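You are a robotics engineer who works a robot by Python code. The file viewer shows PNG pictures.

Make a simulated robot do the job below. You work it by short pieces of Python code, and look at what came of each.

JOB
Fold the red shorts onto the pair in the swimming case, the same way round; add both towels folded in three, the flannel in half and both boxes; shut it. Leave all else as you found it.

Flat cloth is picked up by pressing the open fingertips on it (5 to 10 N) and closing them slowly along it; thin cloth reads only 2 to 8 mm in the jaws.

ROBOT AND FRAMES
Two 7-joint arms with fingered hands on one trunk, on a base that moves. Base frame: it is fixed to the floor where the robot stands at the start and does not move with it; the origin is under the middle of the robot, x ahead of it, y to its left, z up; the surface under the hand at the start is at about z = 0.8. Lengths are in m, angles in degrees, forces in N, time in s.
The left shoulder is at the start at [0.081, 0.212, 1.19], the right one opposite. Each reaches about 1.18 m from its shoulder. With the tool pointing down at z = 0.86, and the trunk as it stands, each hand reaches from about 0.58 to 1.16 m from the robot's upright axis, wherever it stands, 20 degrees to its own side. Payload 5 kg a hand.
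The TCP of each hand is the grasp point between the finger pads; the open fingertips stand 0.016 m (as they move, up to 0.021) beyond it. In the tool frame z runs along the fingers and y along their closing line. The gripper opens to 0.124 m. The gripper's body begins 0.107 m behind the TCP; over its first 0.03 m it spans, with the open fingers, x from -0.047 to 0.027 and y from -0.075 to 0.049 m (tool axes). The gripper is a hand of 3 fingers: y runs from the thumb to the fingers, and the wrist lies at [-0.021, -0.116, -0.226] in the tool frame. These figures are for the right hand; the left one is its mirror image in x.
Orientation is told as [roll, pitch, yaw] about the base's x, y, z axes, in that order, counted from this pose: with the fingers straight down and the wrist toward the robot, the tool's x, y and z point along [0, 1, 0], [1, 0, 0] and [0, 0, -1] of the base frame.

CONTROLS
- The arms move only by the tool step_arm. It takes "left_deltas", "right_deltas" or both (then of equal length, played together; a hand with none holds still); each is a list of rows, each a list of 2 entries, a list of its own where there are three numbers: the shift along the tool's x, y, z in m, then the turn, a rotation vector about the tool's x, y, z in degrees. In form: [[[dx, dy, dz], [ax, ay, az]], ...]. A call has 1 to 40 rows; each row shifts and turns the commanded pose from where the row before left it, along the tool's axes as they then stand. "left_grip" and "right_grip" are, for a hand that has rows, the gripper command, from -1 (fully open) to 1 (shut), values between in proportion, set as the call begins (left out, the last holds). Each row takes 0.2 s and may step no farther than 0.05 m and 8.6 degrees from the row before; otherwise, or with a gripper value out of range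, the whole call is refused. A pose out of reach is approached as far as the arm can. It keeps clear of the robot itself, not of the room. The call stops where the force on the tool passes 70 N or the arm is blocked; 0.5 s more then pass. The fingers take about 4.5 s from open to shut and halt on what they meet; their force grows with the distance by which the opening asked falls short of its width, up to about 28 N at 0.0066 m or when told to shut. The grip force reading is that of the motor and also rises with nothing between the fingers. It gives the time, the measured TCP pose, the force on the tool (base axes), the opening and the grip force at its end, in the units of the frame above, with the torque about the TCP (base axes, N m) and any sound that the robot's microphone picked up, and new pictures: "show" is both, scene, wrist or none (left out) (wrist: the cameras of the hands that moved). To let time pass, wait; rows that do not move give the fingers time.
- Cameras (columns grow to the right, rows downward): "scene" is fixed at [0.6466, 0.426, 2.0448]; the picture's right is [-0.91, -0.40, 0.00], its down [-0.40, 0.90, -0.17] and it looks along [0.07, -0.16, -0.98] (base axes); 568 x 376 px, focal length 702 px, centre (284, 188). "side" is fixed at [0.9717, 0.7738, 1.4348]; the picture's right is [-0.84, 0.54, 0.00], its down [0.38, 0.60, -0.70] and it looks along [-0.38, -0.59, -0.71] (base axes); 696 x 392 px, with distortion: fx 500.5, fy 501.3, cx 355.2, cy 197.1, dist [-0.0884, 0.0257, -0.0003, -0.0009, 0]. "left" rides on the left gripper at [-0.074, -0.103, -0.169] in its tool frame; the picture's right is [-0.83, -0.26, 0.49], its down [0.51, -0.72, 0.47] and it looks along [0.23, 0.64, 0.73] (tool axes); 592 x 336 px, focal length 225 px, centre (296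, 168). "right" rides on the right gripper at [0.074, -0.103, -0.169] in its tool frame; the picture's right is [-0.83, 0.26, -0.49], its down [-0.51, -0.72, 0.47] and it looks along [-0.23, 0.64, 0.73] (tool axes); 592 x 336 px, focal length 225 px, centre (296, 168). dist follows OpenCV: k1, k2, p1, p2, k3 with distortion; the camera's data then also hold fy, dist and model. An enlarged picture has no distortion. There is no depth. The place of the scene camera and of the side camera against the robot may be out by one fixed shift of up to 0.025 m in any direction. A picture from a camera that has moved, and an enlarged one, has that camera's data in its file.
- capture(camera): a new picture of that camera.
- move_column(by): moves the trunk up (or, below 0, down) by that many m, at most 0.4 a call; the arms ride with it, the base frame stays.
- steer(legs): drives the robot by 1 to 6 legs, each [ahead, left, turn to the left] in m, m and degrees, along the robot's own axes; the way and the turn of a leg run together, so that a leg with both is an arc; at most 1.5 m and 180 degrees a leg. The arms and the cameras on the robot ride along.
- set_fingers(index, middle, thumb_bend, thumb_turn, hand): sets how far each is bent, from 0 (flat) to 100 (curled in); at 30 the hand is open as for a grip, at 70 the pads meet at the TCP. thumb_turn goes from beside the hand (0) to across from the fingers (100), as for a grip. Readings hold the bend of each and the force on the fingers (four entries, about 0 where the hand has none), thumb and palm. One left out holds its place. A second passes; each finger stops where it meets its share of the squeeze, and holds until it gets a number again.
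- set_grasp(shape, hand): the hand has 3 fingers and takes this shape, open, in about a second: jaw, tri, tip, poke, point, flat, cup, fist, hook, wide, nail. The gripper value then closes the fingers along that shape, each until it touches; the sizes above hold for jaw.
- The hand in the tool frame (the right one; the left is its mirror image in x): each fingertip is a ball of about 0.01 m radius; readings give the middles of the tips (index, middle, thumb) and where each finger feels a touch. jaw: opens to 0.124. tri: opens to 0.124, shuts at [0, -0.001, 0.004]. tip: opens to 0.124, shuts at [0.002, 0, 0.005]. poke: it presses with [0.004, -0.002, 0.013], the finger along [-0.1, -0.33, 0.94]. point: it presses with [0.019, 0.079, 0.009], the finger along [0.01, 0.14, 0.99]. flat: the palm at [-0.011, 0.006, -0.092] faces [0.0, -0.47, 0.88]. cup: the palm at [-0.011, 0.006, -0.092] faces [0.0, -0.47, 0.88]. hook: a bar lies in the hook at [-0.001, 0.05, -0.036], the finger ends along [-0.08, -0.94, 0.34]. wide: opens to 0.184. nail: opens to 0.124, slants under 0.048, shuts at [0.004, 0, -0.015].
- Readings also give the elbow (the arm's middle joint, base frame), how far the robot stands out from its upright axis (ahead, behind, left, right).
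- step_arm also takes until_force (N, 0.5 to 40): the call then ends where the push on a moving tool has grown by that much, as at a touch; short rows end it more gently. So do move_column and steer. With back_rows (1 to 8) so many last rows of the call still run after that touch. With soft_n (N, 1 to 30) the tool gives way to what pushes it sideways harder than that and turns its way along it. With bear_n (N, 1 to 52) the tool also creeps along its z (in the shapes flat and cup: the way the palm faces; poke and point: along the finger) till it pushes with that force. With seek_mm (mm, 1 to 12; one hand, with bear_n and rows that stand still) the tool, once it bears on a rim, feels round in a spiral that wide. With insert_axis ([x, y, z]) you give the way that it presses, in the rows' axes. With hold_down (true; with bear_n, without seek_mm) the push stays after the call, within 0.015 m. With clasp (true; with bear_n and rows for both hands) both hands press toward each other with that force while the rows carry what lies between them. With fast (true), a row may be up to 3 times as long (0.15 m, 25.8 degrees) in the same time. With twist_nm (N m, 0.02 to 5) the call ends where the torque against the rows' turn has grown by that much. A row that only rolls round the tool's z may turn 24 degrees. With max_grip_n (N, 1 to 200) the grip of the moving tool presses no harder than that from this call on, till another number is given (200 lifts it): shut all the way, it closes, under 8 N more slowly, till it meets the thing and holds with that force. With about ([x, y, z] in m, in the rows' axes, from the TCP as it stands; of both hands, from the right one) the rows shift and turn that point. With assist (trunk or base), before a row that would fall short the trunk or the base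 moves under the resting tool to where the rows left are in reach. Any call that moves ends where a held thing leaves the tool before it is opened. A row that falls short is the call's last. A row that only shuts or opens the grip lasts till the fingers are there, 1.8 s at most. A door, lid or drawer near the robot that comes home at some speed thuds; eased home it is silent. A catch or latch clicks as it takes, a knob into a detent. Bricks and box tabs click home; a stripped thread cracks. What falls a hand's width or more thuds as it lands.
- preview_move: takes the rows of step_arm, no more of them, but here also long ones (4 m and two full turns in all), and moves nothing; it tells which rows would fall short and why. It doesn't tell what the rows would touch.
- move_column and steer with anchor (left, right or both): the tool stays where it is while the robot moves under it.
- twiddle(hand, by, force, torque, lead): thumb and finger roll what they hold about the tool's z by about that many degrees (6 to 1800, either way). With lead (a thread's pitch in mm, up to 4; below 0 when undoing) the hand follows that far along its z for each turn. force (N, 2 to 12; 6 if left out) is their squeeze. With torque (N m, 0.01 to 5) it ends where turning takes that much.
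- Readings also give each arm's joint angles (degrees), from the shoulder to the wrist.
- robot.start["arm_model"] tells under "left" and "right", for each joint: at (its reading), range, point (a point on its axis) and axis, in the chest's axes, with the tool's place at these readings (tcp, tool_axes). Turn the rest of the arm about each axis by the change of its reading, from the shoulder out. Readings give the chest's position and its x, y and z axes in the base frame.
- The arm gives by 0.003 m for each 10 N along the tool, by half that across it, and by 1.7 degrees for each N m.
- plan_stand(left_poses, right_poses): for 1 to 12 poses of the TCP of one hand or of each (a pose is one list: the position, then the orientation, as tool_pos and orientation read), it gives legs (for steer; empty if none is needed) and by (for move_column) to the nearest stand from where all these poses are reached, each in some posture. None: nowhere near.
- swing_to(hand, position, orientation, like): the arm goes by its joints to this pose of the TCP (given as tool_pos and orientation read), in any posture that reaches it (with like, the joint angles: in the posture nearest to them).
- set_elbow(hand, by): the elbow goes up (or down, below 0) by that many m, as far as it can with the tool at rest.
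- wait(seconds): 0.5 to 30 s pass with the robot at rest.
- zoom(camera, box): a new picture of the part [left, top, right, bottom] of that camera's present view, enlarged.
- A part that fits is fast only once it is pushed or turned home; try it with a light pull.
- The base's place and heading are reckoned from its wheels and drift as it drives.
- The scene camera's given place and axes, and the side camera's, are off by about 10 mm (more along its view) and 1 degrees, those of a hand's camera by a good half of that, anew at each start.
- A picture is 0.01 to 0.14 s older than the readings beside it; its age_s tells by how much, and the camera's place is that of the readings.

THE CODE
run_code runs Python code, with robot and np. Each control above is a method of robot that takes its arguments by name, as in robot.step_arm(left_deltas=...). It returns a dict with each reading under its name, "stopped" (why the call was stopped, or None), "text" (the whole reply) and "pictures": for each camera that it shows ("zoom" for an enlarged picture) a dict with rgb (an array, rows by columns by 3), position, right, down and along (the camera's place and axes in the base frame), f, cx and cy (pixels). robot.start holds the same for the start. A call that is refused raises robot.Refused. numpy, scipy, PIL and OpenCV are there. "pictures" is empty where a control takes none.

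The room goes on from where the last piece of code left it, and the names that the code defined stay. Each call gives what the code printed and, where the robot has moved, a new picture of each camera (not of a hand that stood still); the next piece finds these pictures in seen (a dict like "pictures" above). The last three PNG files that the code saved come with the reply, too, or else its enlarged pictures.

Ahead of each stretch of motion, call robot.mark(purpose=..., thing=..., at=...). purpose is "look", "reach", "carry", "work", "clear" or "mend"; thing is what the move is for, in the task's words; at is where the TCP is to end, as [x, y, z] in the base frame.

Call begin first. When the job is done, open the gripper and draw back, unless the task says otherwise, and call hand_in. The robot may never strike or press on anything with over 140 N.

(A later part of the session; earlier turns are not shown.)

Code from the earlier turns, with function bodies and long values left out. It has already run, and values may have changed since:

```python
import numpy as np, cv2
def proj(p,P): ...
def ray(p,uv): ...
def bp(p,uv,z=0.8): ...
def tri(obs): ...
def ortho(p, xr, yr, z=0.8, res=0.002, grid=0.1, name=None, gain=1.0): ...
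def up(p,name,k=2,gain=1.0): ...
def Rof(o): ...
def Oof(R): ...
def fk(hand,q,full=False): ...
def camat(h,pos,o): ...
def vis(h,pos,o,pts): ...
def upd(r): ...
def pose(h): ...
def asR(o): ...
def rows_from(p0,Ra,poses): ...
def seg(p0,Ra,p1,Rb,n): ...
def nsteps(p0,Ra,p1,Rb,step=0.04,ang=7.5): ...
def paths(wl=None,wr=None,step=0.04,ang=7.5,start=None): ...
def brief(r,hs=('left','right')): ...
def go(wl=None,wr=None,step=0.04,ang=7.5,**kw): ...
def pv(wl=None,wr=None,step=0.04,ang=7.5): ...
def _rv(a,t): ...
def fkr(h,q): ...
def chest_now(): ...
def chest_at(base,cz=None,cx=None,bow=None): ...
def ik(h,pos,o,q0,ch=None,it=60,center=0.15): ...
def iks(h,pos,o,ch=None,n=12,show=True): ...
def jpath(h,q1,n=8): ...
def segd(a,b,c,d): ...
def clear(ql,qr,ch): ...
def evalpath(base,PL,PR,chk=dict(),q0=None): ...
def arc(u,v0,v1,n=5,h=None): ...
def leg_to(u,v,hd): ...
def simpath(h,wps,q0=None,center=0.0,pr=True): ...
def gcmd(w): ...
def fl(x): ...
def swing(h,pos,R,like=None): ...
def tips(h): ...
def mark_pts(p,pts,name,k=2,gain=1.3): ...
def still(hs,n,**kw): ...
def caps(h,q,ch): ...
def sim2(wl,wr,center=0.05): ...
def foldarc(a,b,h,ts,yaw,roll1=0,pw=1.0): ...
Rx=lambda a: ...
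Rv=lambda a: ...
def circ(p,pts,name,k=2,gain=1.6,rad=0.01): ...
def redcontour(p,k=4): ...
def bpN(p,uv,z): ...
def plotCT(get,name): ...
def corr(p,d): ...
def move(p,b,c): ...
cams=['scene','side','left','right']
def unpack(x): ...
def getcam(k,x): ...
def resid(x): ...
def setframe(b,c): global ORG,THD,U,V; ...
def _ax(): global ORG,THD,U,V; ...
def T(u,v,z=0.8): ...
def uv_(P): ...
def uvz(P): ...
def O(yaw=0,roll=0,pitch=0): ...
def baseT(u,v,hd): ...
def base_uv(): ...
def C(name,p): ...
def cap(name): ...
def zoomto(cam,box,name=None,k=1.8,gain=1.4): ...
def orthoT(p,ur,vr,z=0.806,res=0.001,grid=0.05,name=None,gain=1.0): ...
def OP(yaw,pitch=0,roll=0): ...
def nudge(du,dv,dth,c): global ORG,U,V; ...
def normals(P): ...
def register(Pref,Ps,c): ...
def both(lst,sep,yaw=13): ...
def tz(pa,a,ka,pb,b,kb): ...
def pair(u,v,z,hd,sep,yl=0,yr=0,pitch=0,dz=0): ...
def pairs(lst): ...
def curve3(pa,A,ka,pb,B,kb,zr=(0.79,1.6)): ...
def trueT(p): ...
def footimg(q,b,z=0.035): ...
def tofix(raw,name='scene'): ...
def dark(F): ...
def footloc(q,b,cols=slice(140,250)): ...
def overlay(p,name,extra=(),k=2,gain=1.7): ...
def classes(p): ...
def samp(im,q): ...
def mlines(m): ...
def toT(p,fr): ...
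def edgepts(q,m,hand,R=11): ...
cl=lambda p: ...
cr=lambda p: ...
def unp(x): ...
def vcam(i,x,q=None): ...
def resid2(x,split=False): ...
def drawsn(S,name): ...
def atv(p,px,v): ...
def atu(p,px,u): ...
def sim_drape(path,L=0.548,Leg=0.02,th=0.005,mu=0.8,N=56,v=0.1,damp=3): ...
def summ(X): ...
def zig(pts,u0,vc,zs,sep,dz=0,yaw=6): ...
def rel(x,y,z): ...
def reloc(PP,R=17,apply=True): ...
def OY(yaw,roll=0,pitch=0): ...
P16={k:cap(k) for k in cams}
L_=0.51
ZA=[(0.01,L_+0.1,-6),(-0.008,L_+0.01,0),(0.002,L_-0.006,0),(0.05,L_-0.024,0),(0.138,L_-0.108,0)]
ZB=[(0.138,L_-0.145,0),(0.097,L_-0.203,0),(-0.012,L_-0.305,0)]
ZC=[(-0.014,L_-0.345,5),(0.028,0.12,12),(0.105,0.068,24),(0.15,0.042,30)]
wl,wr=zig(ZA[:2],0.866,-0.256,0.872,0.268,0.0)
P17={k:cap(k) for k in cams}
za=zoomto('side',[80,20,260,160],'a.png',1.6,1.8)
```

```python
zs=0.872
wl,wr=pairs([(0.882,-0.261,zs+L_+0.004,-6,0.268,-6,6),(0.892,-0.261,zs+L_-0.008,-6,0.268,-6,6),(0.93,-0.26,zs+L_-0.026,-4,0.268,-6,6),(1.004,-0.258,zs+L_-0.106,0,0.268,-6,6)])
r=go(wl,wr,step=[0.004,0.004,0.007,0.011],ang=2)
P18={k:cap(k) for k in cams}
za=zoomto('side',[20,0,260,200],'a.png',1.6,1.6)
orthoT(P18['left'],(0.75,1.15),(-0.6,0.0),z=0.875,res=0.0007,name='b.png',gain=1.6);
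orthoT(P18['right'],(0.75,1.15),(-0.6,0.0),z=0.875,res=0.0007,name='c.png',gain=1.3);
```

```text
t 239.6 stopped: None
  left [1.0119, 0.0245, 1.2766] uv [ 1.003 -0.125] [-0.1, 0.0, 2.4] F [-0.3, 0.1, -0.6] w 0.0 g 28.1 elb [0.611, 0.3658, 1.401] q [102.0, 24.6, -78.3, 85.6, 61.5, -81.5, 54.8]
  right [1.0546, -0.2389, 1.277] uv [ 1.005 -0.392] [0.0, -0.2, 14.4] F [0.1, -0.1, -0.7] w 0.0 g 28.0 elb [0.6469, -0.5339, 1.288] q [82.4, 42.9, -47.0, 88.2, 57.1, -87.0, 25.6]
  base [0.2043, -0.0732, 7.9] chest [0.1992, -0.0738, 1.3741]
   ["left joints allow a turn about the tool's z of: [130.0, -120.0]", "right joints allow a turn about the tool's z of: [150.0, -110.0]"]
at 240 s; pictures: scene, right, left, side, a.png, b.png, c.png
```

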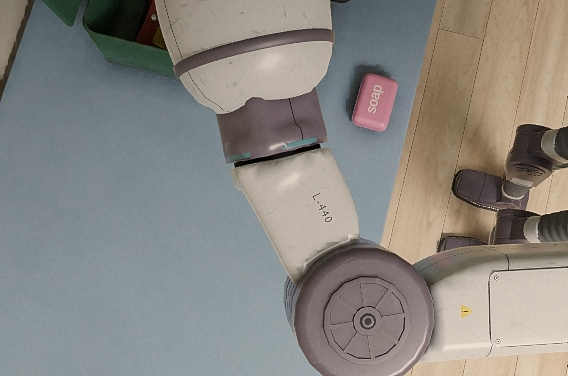

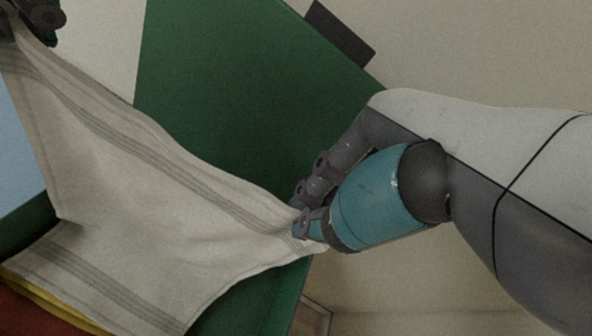

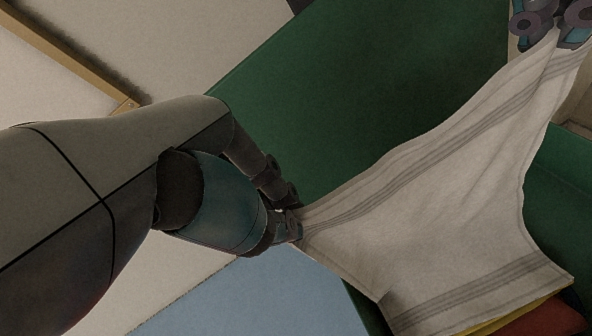

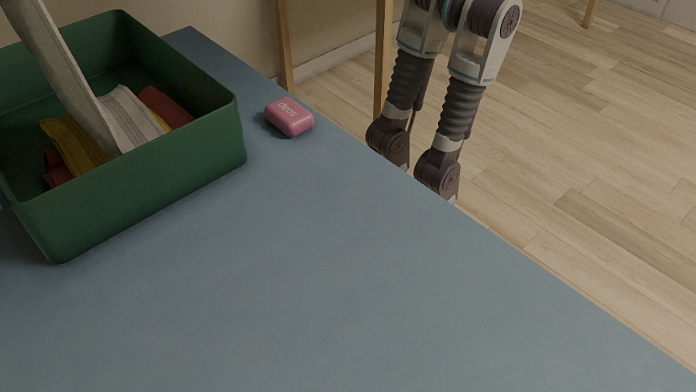

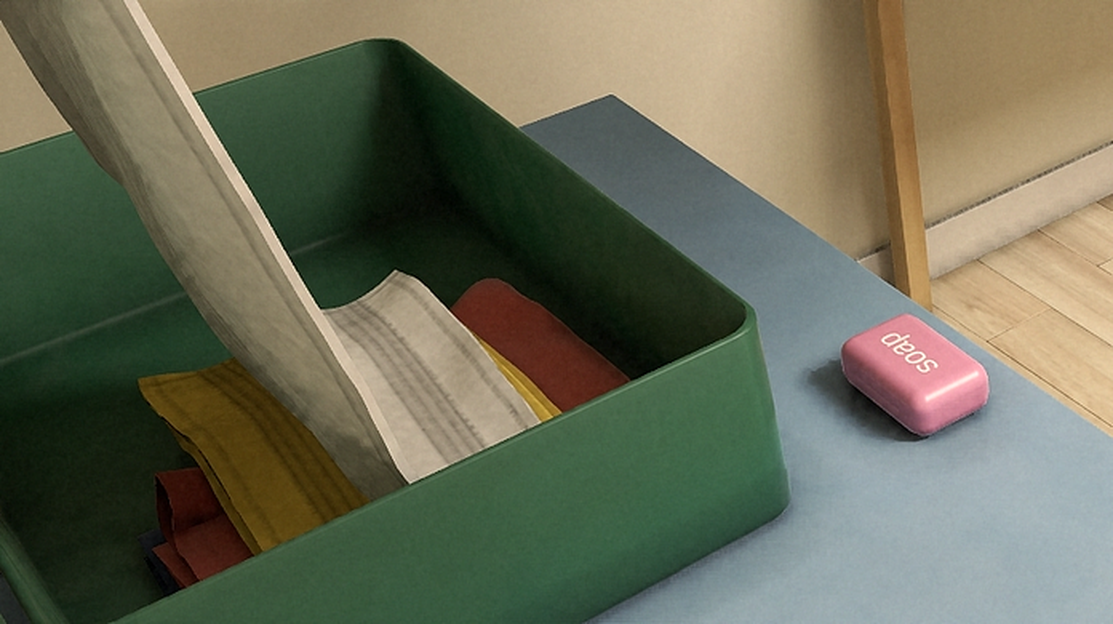

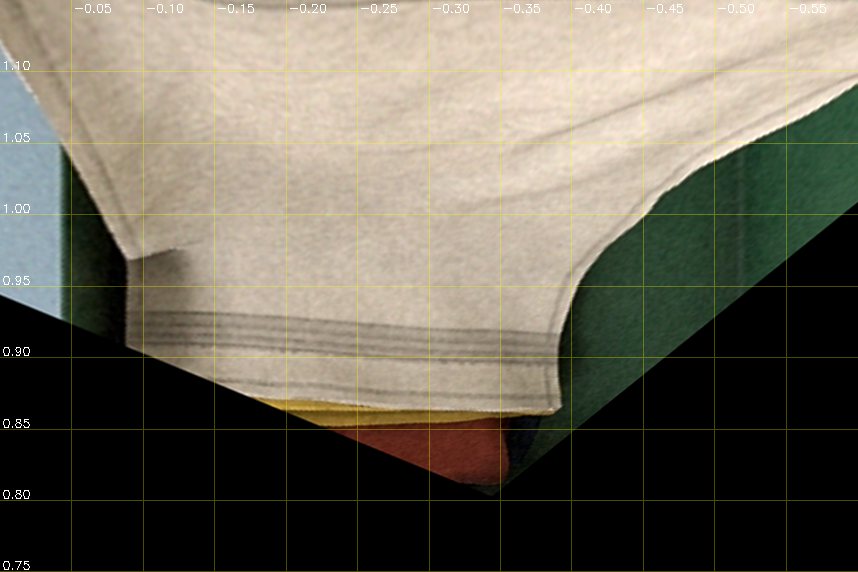

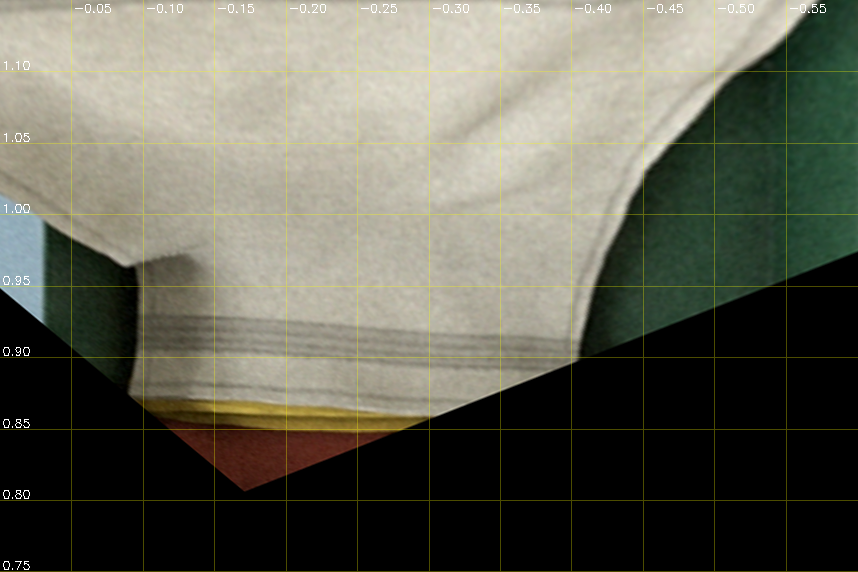

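```python
wl,wr=pairs([(1.022,-0.257,zs+L_-0.113,-6,0.268,-6,6,0,0.002),(1.012,-0.256,zs+L_-0.143,-5,0.268,-6,6,0,0.002)])
r=go(wl,wr,step=0.006,ang=2)
P18={k:cap(k) for k in cams}
za=zoomto('side',[20,0,260,200],'a.png',1.6,1.6)
orthoT(P18['right'],(0.75,1.15),(-0.6,0.0),z=0.875,res=0.0007,name='c.png',gain=1.3);
```

```text
t 245.6 stopped: None
  left [1.0318, 0.031, 1.2414] uv [ 1.024 -0.122] [0.1, -0.1, -2.2] F [-0.3, 0.0, -0.7] w 0.0 g 28.0 elb [0.6117, 0.3671, 1.381] q [99.7, 24.7, -78.9, 82.9, 61.5, -76.3, 48.7]
  right [1.0487, -0.2372, 1.2363] uv [ 1.   -0.39] [0.2, -0.1, 9.8] F [0.0, -0.1, -0.4] w 0.0 g 28.1 elb [0.638, -0.542, 1.2691] q [79.4, 44.0, -48.4, 91.3, 53.7, -85.9, 32.2]
  base [0.2043, -0.0731, 7.9] chest [0.1999, -0.0737, 1.3737]
   ["left joints allow a turn about the tool's z of: [110.0, -120.0]", "right joints allow a turn about the tool's z of: [150.0, -120.0]"]
at 246 s; pictures: scene, right, left, side, a.png, c.png
```

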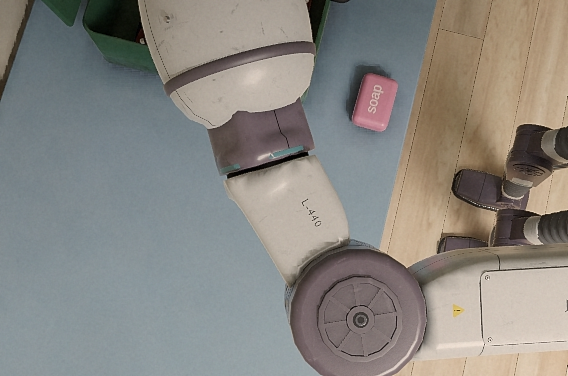

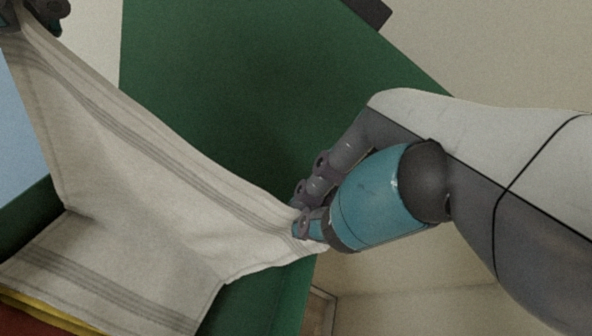

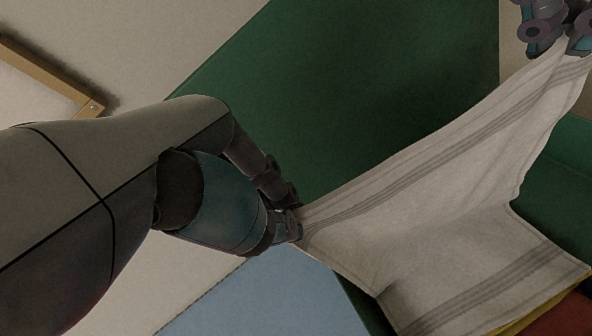

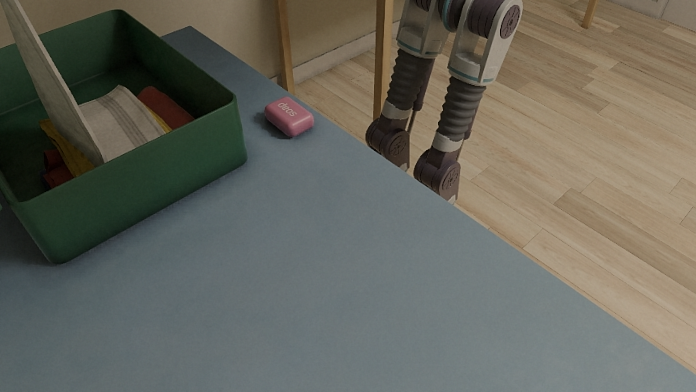

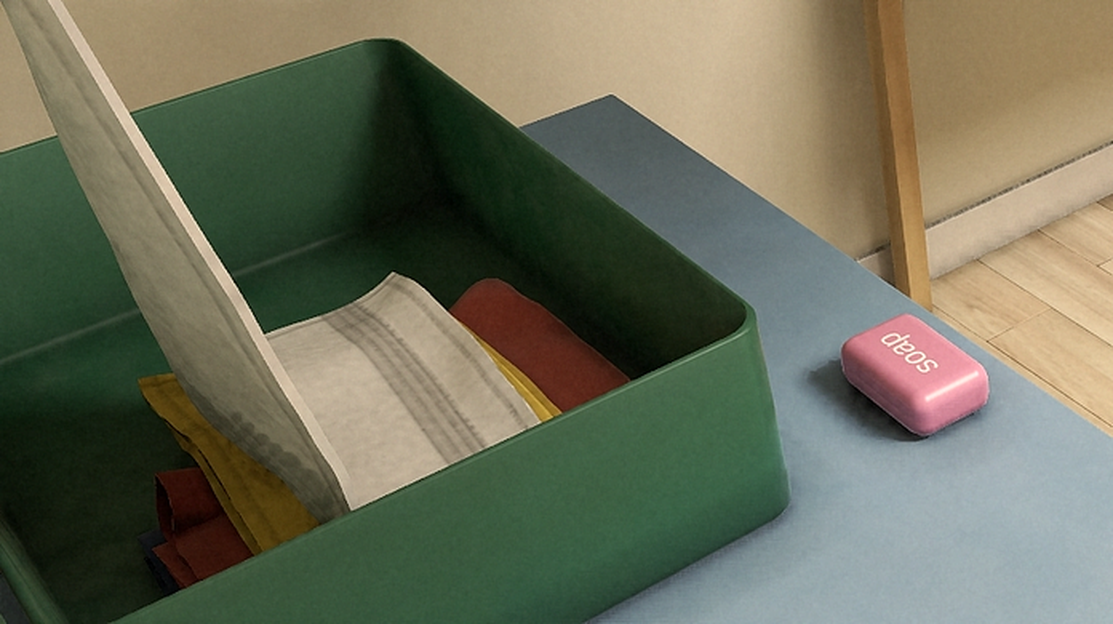

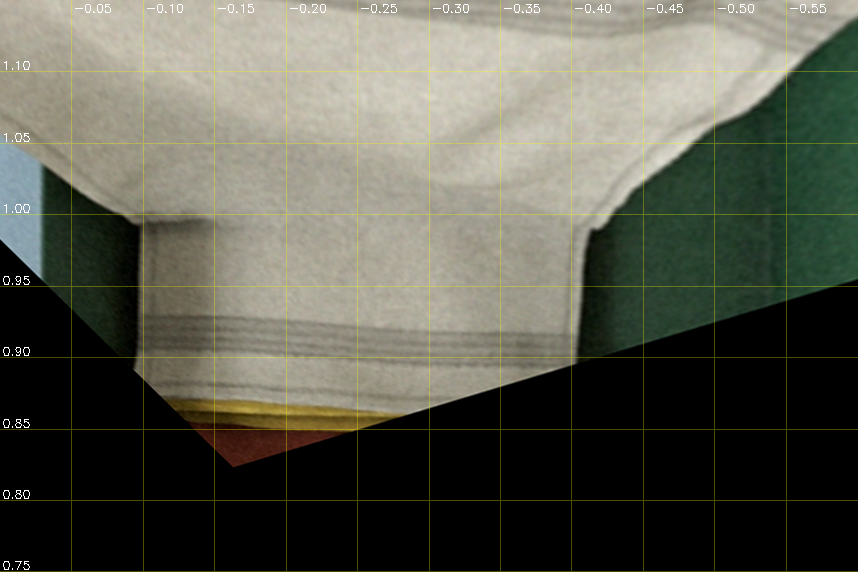

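```python
import inspect
print(uvz(pose('left')[0]), uvz(pose('right')[0]))
print(base_uv())
print(L_, zs)
from PIL import Image
ps=cap('side'); pc=cap('scene')
Image.fromarray(ps['rgb']).save('/tmp/a_side.png'); Image.fromarray(pc['rgb']).save('/tmp/a_scene.png')
```

```text
[ 1.024 -0.122  1.241] [ 1.    -0.39   1.236]
[ 0.19  -0.098 -0.925]
0.51 0.872
at 246 s; pictures: a_side.png, a_scene.png
```

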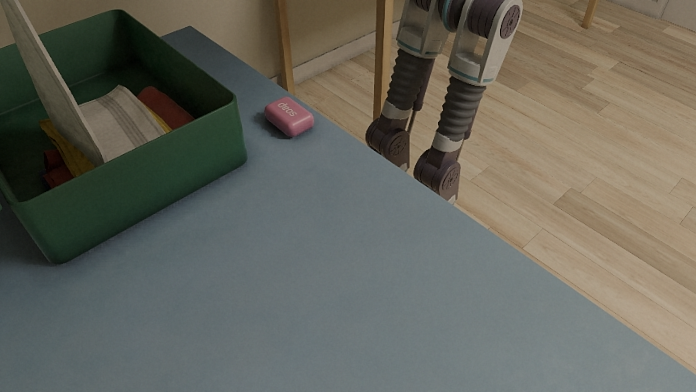

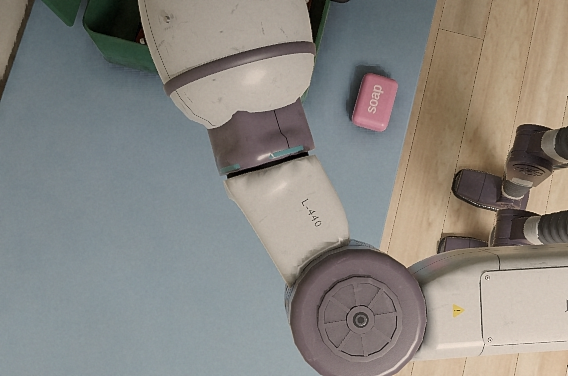

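```python
pl=cap('left'); pr=cap('right')
Image.fromarray(np.vstack([pl['rgb'],pr['rgb']])).resize((1184,1344)).save('/tmp/a_h.png')
```

```text
at 246 s; pictures: a_h.png
```

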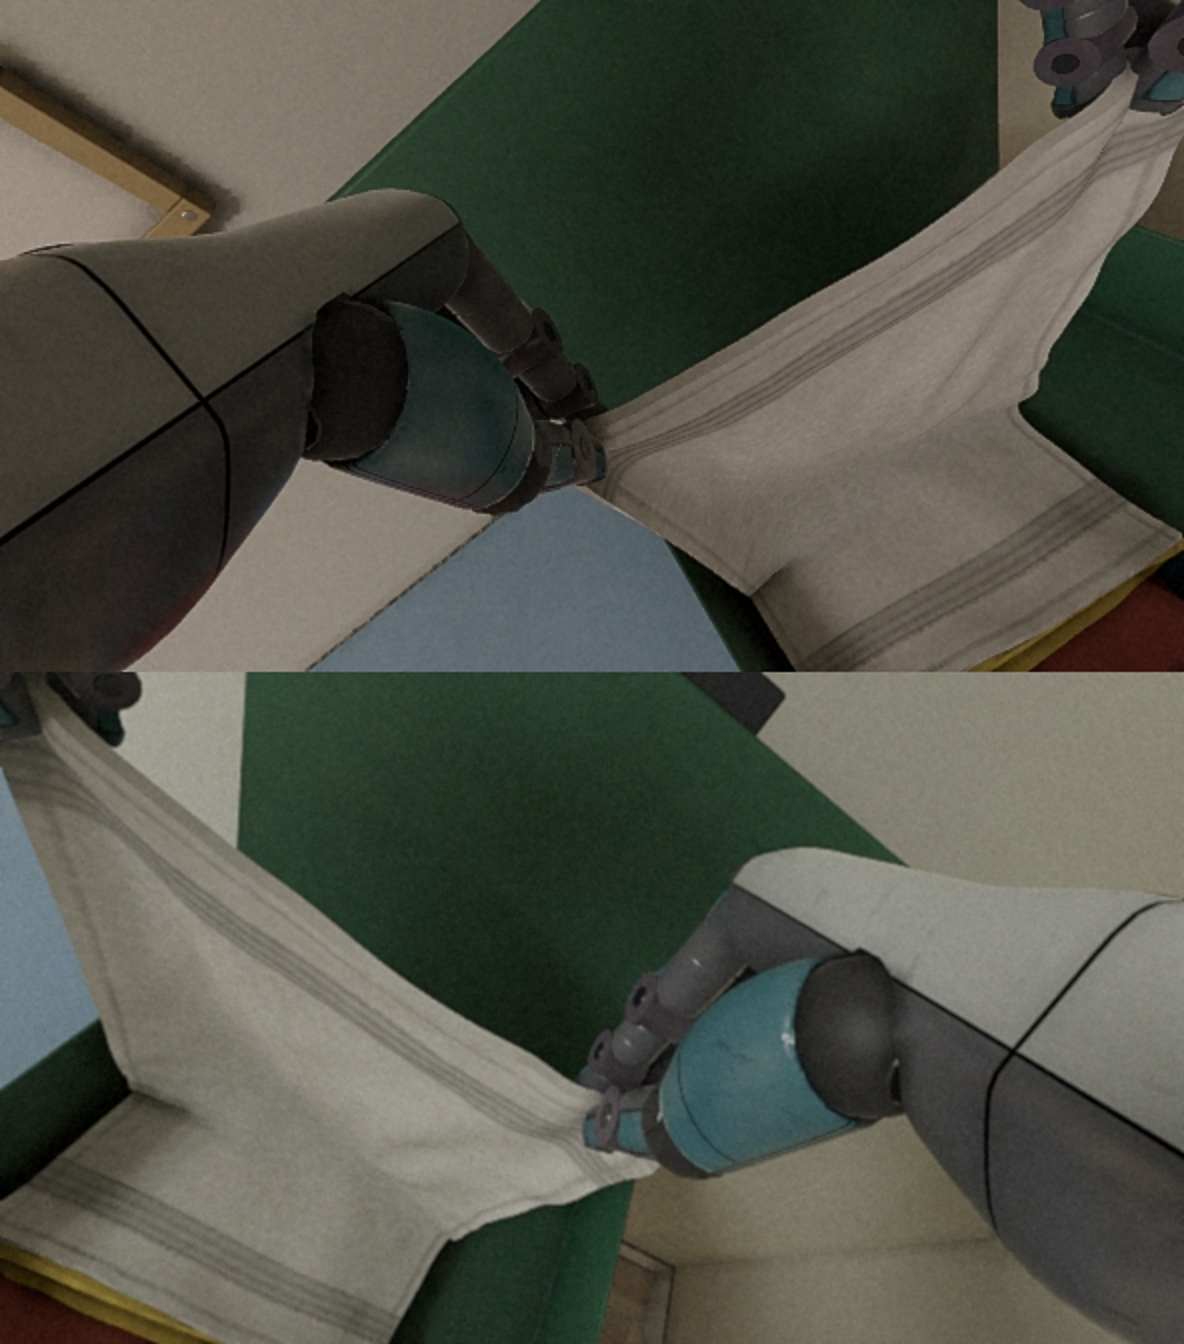

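```python
wl,wr=pairs([(0.963,-0.255,zs+L_-0.203,-4,0.268,-6,6,0,0.001),(0.856,-0.252,zs+L_-0.305,-3,0.268,-6,6,0,0.001)])
sim2(wl,wr)
robot.mark(purpose='work',thing='towel (white)',at=fl(wl[-1][0]))
r=go(wl,wr,step=0.011)
pl=cap('left'); pr=cap('right'); ps=cap('side')
Image.fromarray(np.clip(np.vstack([pl['rgb'],pr['rgb']])*1.5,0,255).astype(np.uint8)).resize((1184,1344)).save('/tmp/a_h.png')
zoomto('side',[0,40,260,220],'/tmp/a_s.png',k=1.5)
```

```text
L [ 96.  29. -81.  94.  57. -76.  57.] e0.000 m39 [0.65 0.3 ] 1.35 | R [ 73.  49. -50. 100.  54. -82.  36.] e0.000 m33 [ 0.51 -0.66] 1.25 clr 0.092
L [ 89.  34. -86. 111.  47. -78.  72.] e0.000 m33 [0.62 0.34] 1.3 | R [ 61.  60. -52. 116.  49. -75.  46.] e0.000 m28 [ 0.42 -0.71] 1.23 clr 0.092
t 250.6 stopped: None
  left [0.8719, 0.0091, 1.0777] uv [ 0.863 -0.119] [0.0, -0.1, -0.1] F [0.2, -0.4, 0.0] w 0.0 g 27.9 elb [0.564, 0.4301, 1.295] q [88.3, 33.8, -85.5, 111.1, 46.1, -78.8, 71.8]
  right [0.8987, -0.2579, 1.0754] uv [ 0.848 -0.387] [-0.3, -0.1, 12.1] F [-0.2, 0.0, -0.4] w 0.0 g 28.2 elb [0.521, -0.6421, 1.2119] q [58.4, 58.9, -48.6, 116.5, 48.3, -76.1, 44.3]
  base [0.2043, -0.0732, 7.9] chest [0.1995, -0.0736, 1.3739]
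   ["left joints allow a turn about the tool's z of: [220.0, -110.0]", "right joints allow a turn about the tool's z of: [120.0, -210.0]"]
at 251 s; pictures: scene, right, left, side, a_h.png, a_s.png
```

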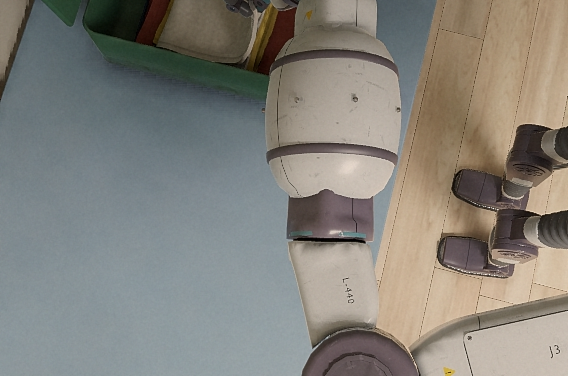

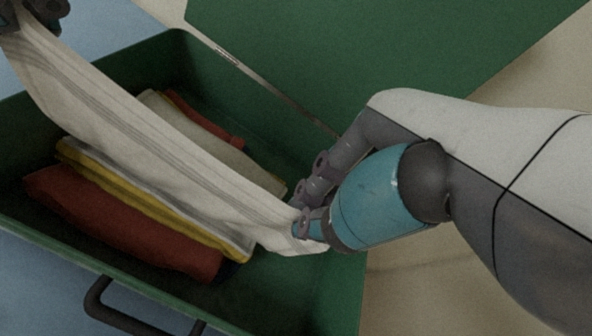

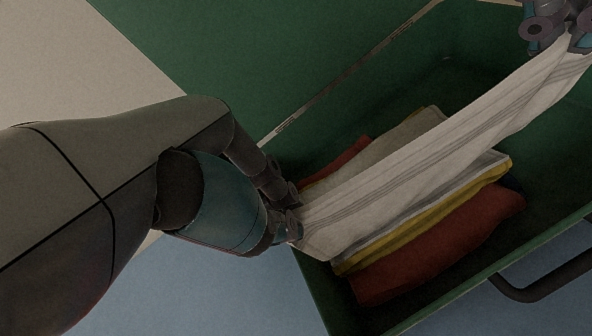

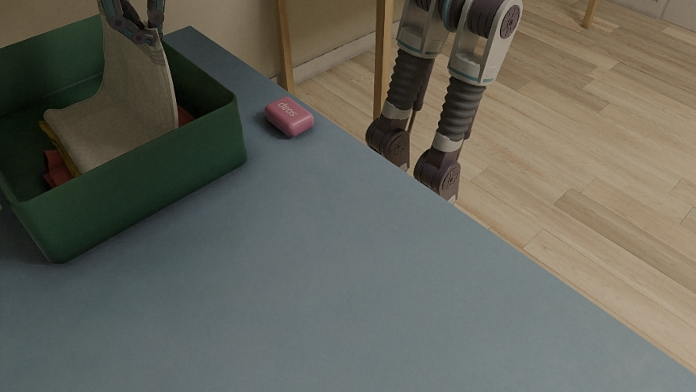

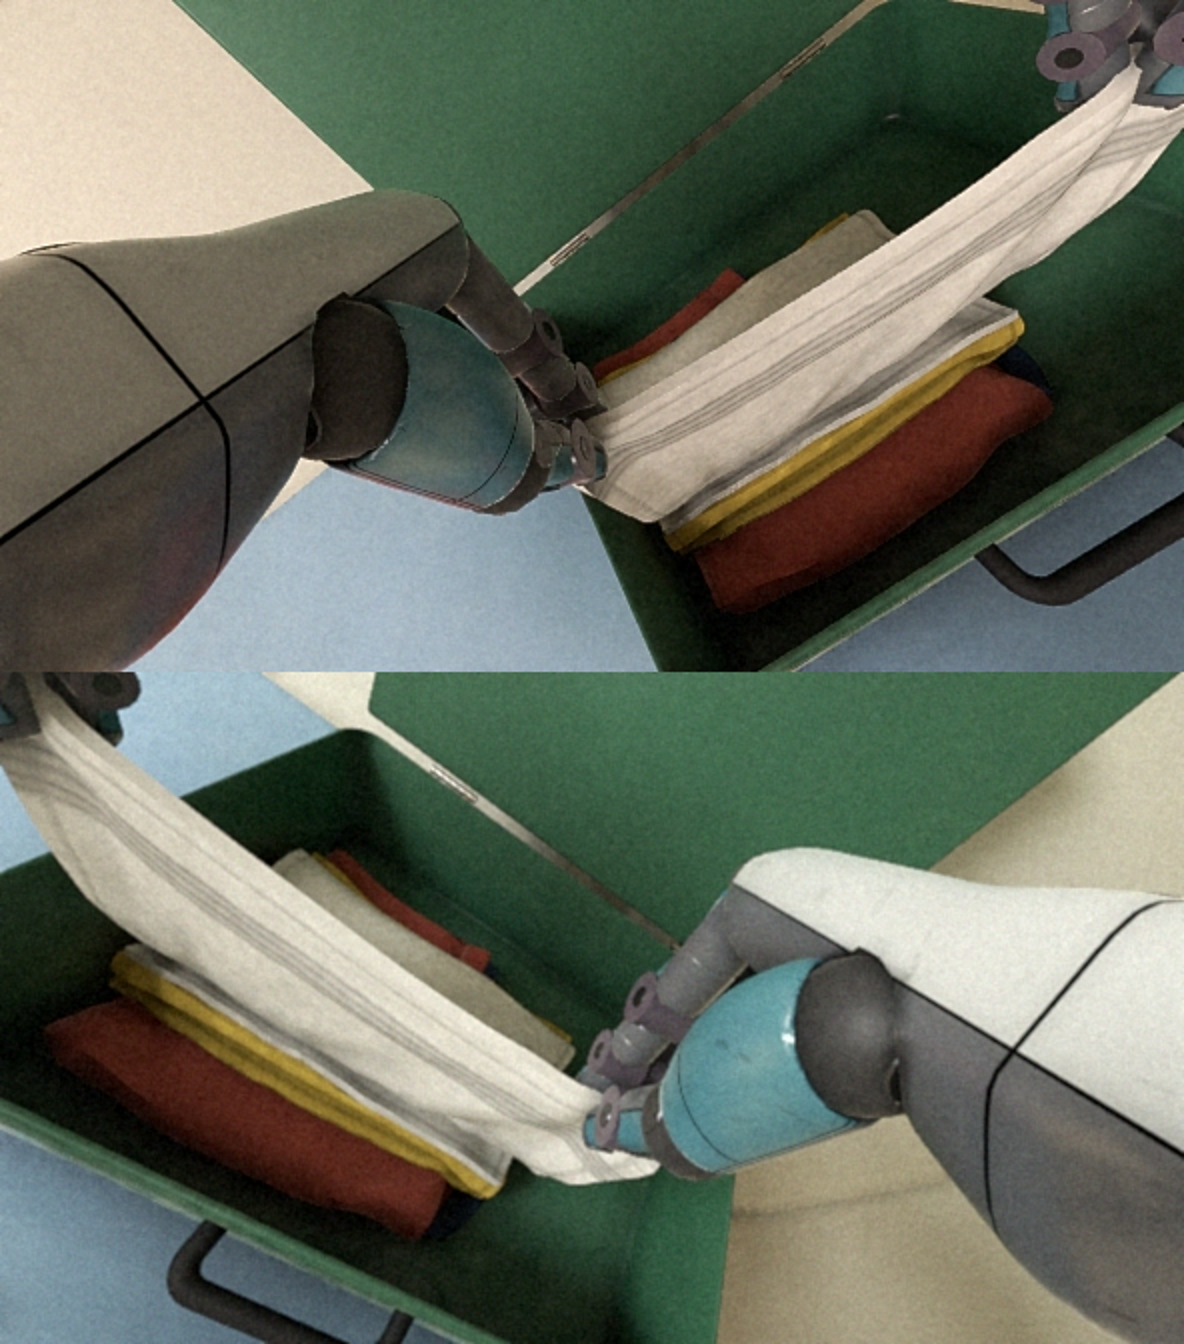

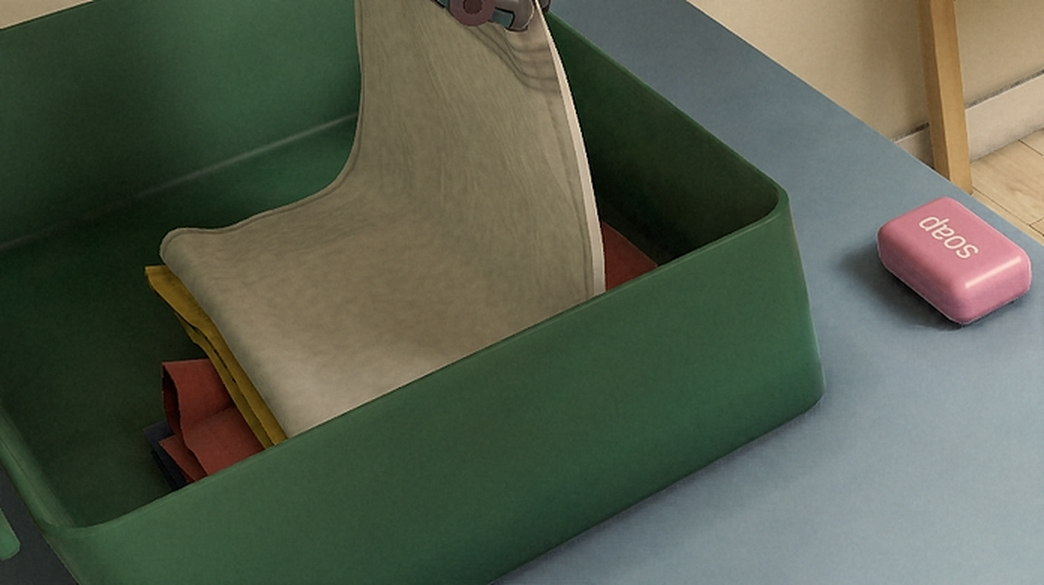

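```python
orthoT(pl,(0.76,1.16),(-0.48,-0.04),z=0.88,res=0.0006,name='/tmp/o1.png',gain=1.8)
orthoT(pr,(0.76,1.16),(-0.48,-0.04),z=0.88,res=0.0006,name='/tmp/o2.png',gain=1.5)
orthoT(zoomto('side',[0,40,260,220]),(0.76,1.16),(-0.48,-0.04),z=0.88,res=0.0006,name='/tmp/o3.png',gain=1.5)
```

```text
at 251 s; pictures: o1.png, o2.png, o3.png
```

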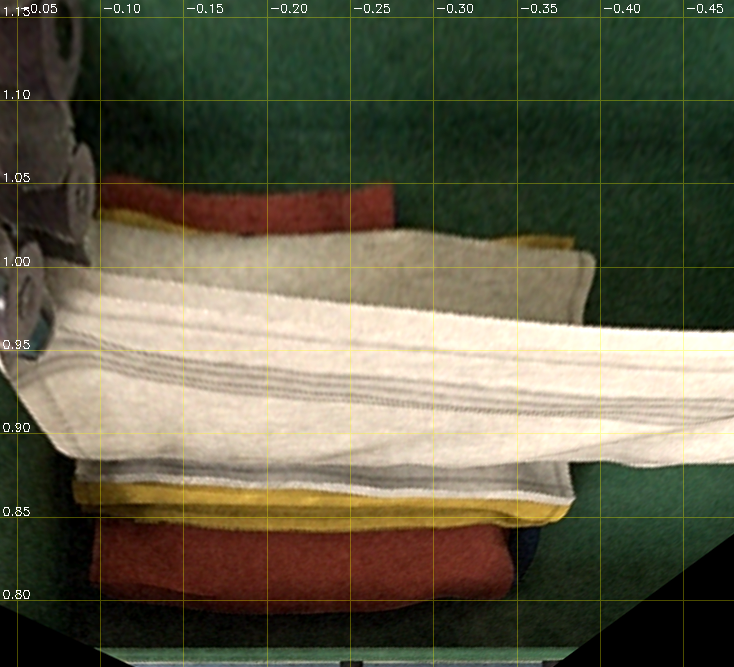

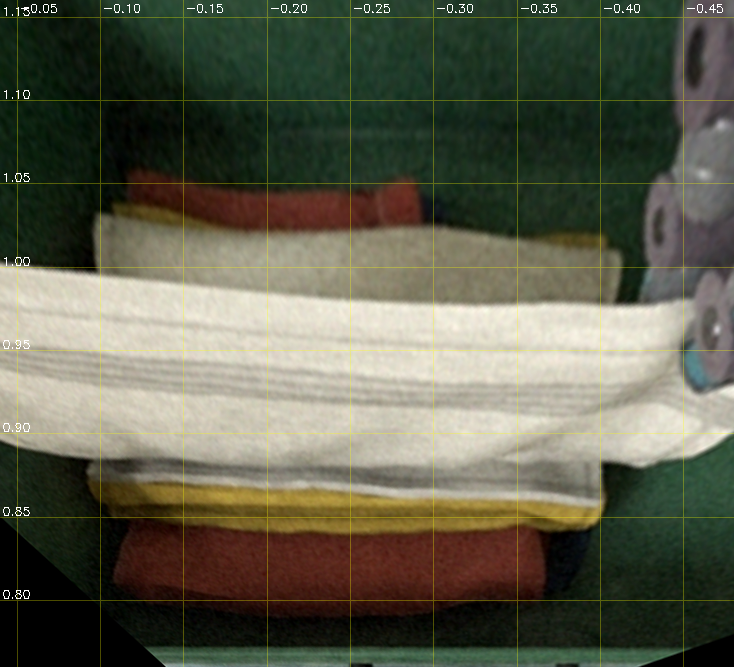

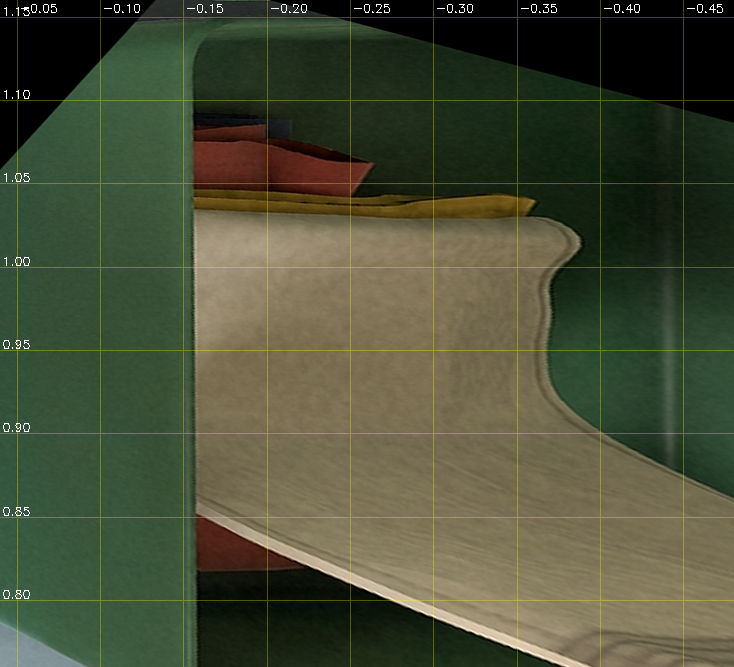

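```python
wl,wr=pairs([(0.850,-0.252,zs+L_-0.345,-3,0.268,-6,6,5,0.001),(0.892,-0.252,zs+0.12,-3,0.268,-6,6,12,0.001),(0.968,-0.253,zs+0.068,-3,0.268,-6,6,24,0.001),(1.000,-0.254,zs+0.047,-3,0.268,-6,6,29,0.001)])
sim2(wl,wr)
robot.mark(purpose='work',thing='towel (white)',at=fl(wl[-1][0]))
r=go(wl,wr,step=0.011)
pl=cap('left'); pr=cap('right')
orthoT(pl,(0.76,1.16),(-0.48,-0.04),z=0.885,res=0.0006,name='/tmp/o1.png',gain=1.8)
orthoT(pr,(0.76,1.16),(-0.48,-0.04),z=0.885,res=0.0006,name='/tmp/o2.png',gain=1.5)
zoomto('side',[0,40,260,220],'/tmp/a_s.png',k=1.5)
```

```text
L [ 86.  33. -86. 108.  49. -77.  70.] e0.000 m36 [0.62 0.34] 1.28 | R [ 57.  58. -50. 113.  50. -76.  43.] e0.000 m31 [ 0.42 -0.7 ] 1.2 clr 0.092
L [ 85.  29. -87.  96.  56. -74.  62.] e0.000 m41 [0.63 0.31] 1.26 | R [ 60.  51. -54. 101.  54. -77.  37.] e0.000 m38 [ 0.46 -0.67] 1.19 clr 0.092
L [ 83.  19. -85.  68.  69. -73.  43.] e0.000 m42 [0.66 0.23] 1.25 | R [ 67.  39. -58.  75.  61. -80.  25.] e0.000 m35 [ 0.54 -0.59] 1.18 clr 0.092
L [ 83.  12. -84.  52.  74. -74.  33.] e0.000 m35 [0.67 0.17] 1.24 | R [ 71.  32. -59.  60.  63. -81.  18.] e0.000 m34 [ 0.58 -0.55] 1.19 clr 0.092
t 257.4 stopped: None
  left [1.0151, 0.0311, 0.9197] uv [ 1.007 -0.119] [-3.2, 28.8, -0.8] F [-0.8, -0.4, -0.2] w 0.0 g 27.7 elb [0.6329, 0.2671, 1.2402] q [82.7, 12.2, -83.6, 52.1, 73.4, -73.9, 33.5]
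  right [1.0418, -0.2373, 0.9183] uv [ 0.993 -0.389] [3.3, 28.8, 12.4] F [0.3, -0.5, 0.2] w 0.0 g 27.7 elb [0.653, -0.455, 1.1812] q [69.9, 32.0, -57.3, 60.3, 61.1, -82.2, 18.1]
  base [0.2043, -0.0732, 7.9] chest [0.1996, -0.0737, 1.374]
   ["left joints allow a turn about the tool's z of: [50.0, -60.0]", "right joints allow a turn about the tool's z of: [90.0, -50.0]"]
at 258 s; pictures: scene, right, left, side, o1.png, o2.png, a_s.png
```

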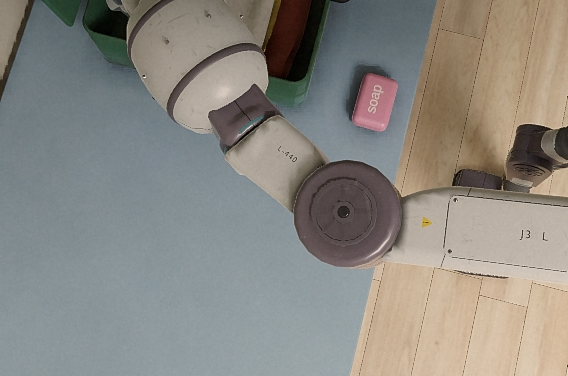

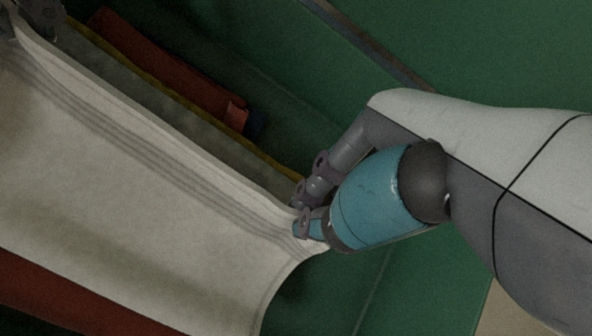

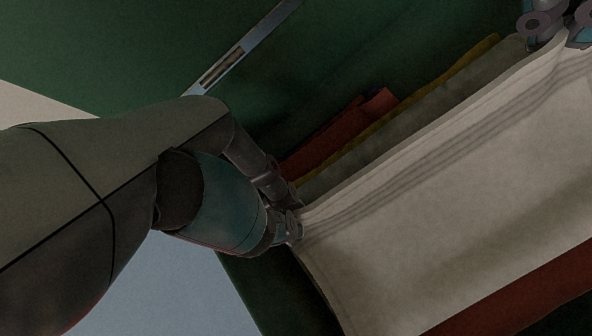

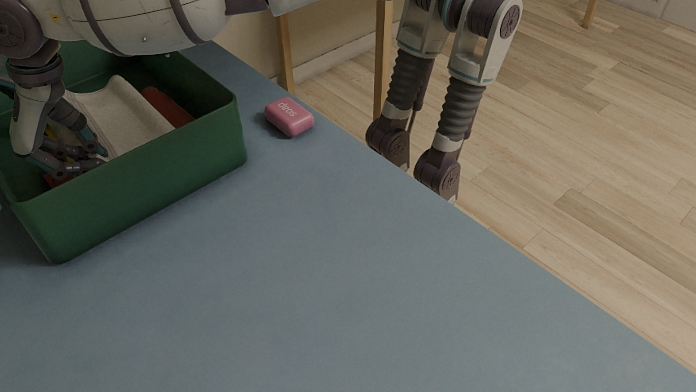

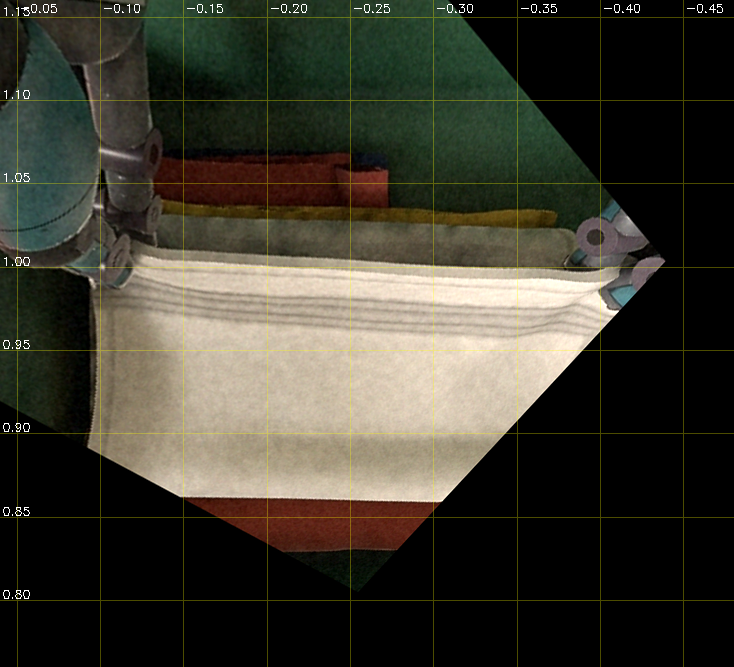

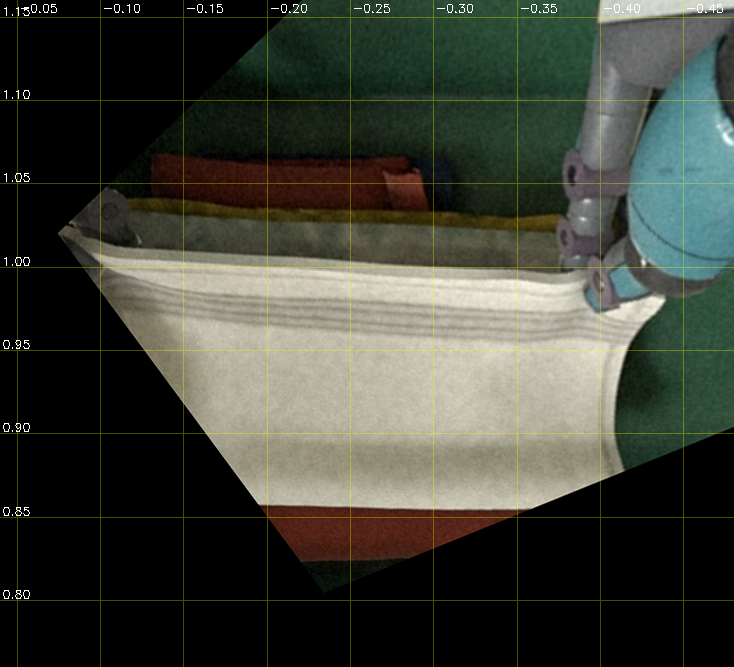

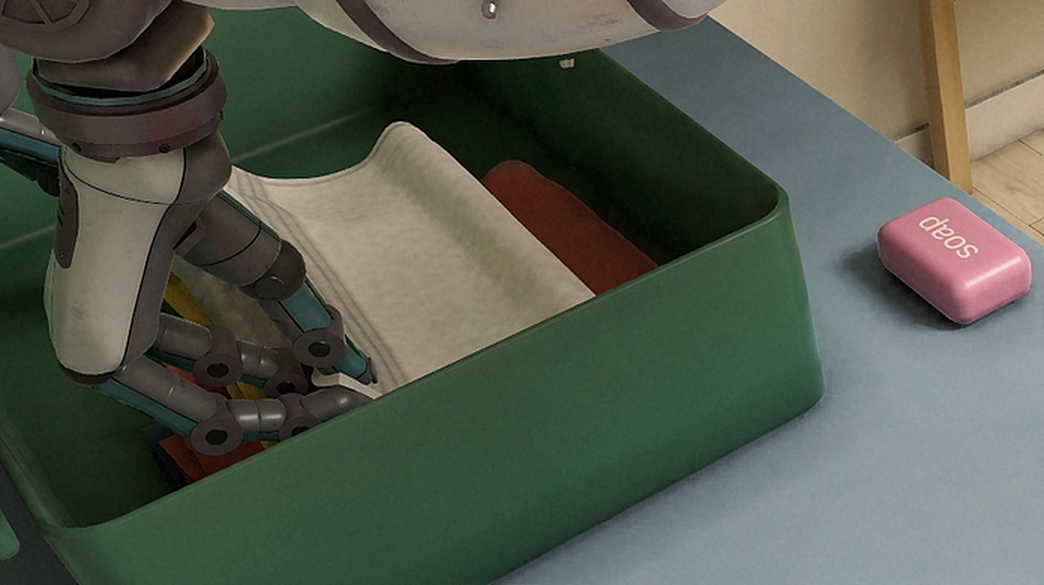

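```python
wl,wr=pairs([(1.010,-0.254,zs+0.041,-3,0.268,-6,6,30,0.001)])
robot.mark(purpose='work',thing='towel (white)',at=fl(wl[-1][0]))
r=go(wl,wr,step=0.005)
wl2,wr2=pairs([(1.000,-0.254,zs+0.15,-3,0.268,-6,6,22,0.0)])
robot.mark(purpose='clear',thing='towel (white)',at=fl(wl2[-1][0]))
wl,wr=pairs([(1.012,-0.254,zs+0.047,-3,0.268,-6,6,30,0.001)])
r=go(wl,wr,step=0.0009,left_grip=gcmd(0.03),right_grip=gcmd(0.03))
wl,wr=pairs([(1.020,-0.254,zs+0.085,-3,0.268,-6,6,28,0.0)])
r=go(wl+wl2,wr+wr2,step=0.015)
pl=cap('left'); pr=cap('right')
orthoT(pl,(0.76,1.16),(-0.48,-0.04),z=0.885,res=0.0006,name='/tmp/o1.png',gain=1.8)
orthoT(pr,(0.76,1.16),(-0.48,-0.04),z=0.885,res=0.0006,name='/tmp/o2.png',gain=1.5)
zoomto('side',[0,40,260,220],'/tmp/a_s.png',k=1.5)
```

```text
t 258.7 stopped: None
  left [1.0252, 0.0316, 0.9132] uv [ 1.018 -0.12 ] [-3.8, 29.8, -1.0] F [-0.9, 0.1, 0.5] w 0.0 g 28.3 elb [0.638, 0.248, 1.238] q [82.5, 9.8, -82.9, 46.6, 74.4, -73.9, 30.2]
  right [1.052, -0.2343, 0.9124] uv [ 1.003 -0.387] [3.3, 30.1, 12.9] F [-0.1, 0.0, 0.1] w 0.0 g 28.2 elb [0.663, -0.4349, 1.184] q [71.1, 29.7, -57.5, 55.3, 61.3, -82.3, 15.6]
  base [0.2043, -0.0731, 7.9] chest [0.2, -0.0735, 1.3739]
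   ["left joints allow a turn about the tool's z of: [40.0, -50.0]", "right joints allow a turn about the tool's z of: [80.0, -50.0]"]
t 260.9 stopped: None
  left [1.0254, 0.0319, 0.9206] uv [ 1.018 -0.12 ] [-3.2, 29.9, -1.2] F [-0.4, -0.1, 0.2] w 0.0314 g 0.0 elb [0.6388, 0.2469, 1.242] q [83.0, 9.6, -82.9, 46.6, 74.3, -74.7, 29.8]
  right [1.0537, -0.2346, 0.9183] uv [ 1.005 -0.388] [4.0, 29.7, 13.2] F [0.1, -0.3, -0.3] w 0.0307 g 0.1 elb [0.663, -0.437, 1.1861] q [71.2, 29.9, -57.0, 55.5, 61.6, -82.3, 15.4]
  base [0.2043, -0.0732, 7.9] chest [0.1996, -0.0737, 1.374]
   ["left joints allow a turn about the tool's z of: [40.0, -50.0]", "right joints allow a turn about the tool's z of: [90.0, -50.0]"]
t 263.2 stopped: None
  left [1.0158, 0.0305, 1.0214] uv [ 1.008 -0.12 ] [-2.4, 21.9, -0.5] F [-0.7, -0.1, 0.6] w 0.0314 g 0.1 elb [0.629, 0.3159, 1.2899] q [88.7, 18.1, -83.7, 66.0, 71.4, -75.7, 41.4]
  right [1.0417, -0.2358, 1.0211] uv [ 0.993 -0.387] [2.0, 21.8, 12.0] F [-0.1, -0.3, -0.2] w 0.0307 g 0.1 elb [0.6469, -0.4951, 1.2113] q [72.6, 37.4, -55.0, 73.4, 60.0, -85.4, 23.9]
  base [0.2044, -0.0732, 7.9] chest [0.2004, -0.0737, 1.3738]
   ["left joints allow a turn about the tool's z of: [80.0, -80.0]", "right joints allow a turn about the tool's z of: [110.0, -80.0]"]
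at 263 s; pictures: scene, right, left, side, o1.png, o2.png, a_s.png
```

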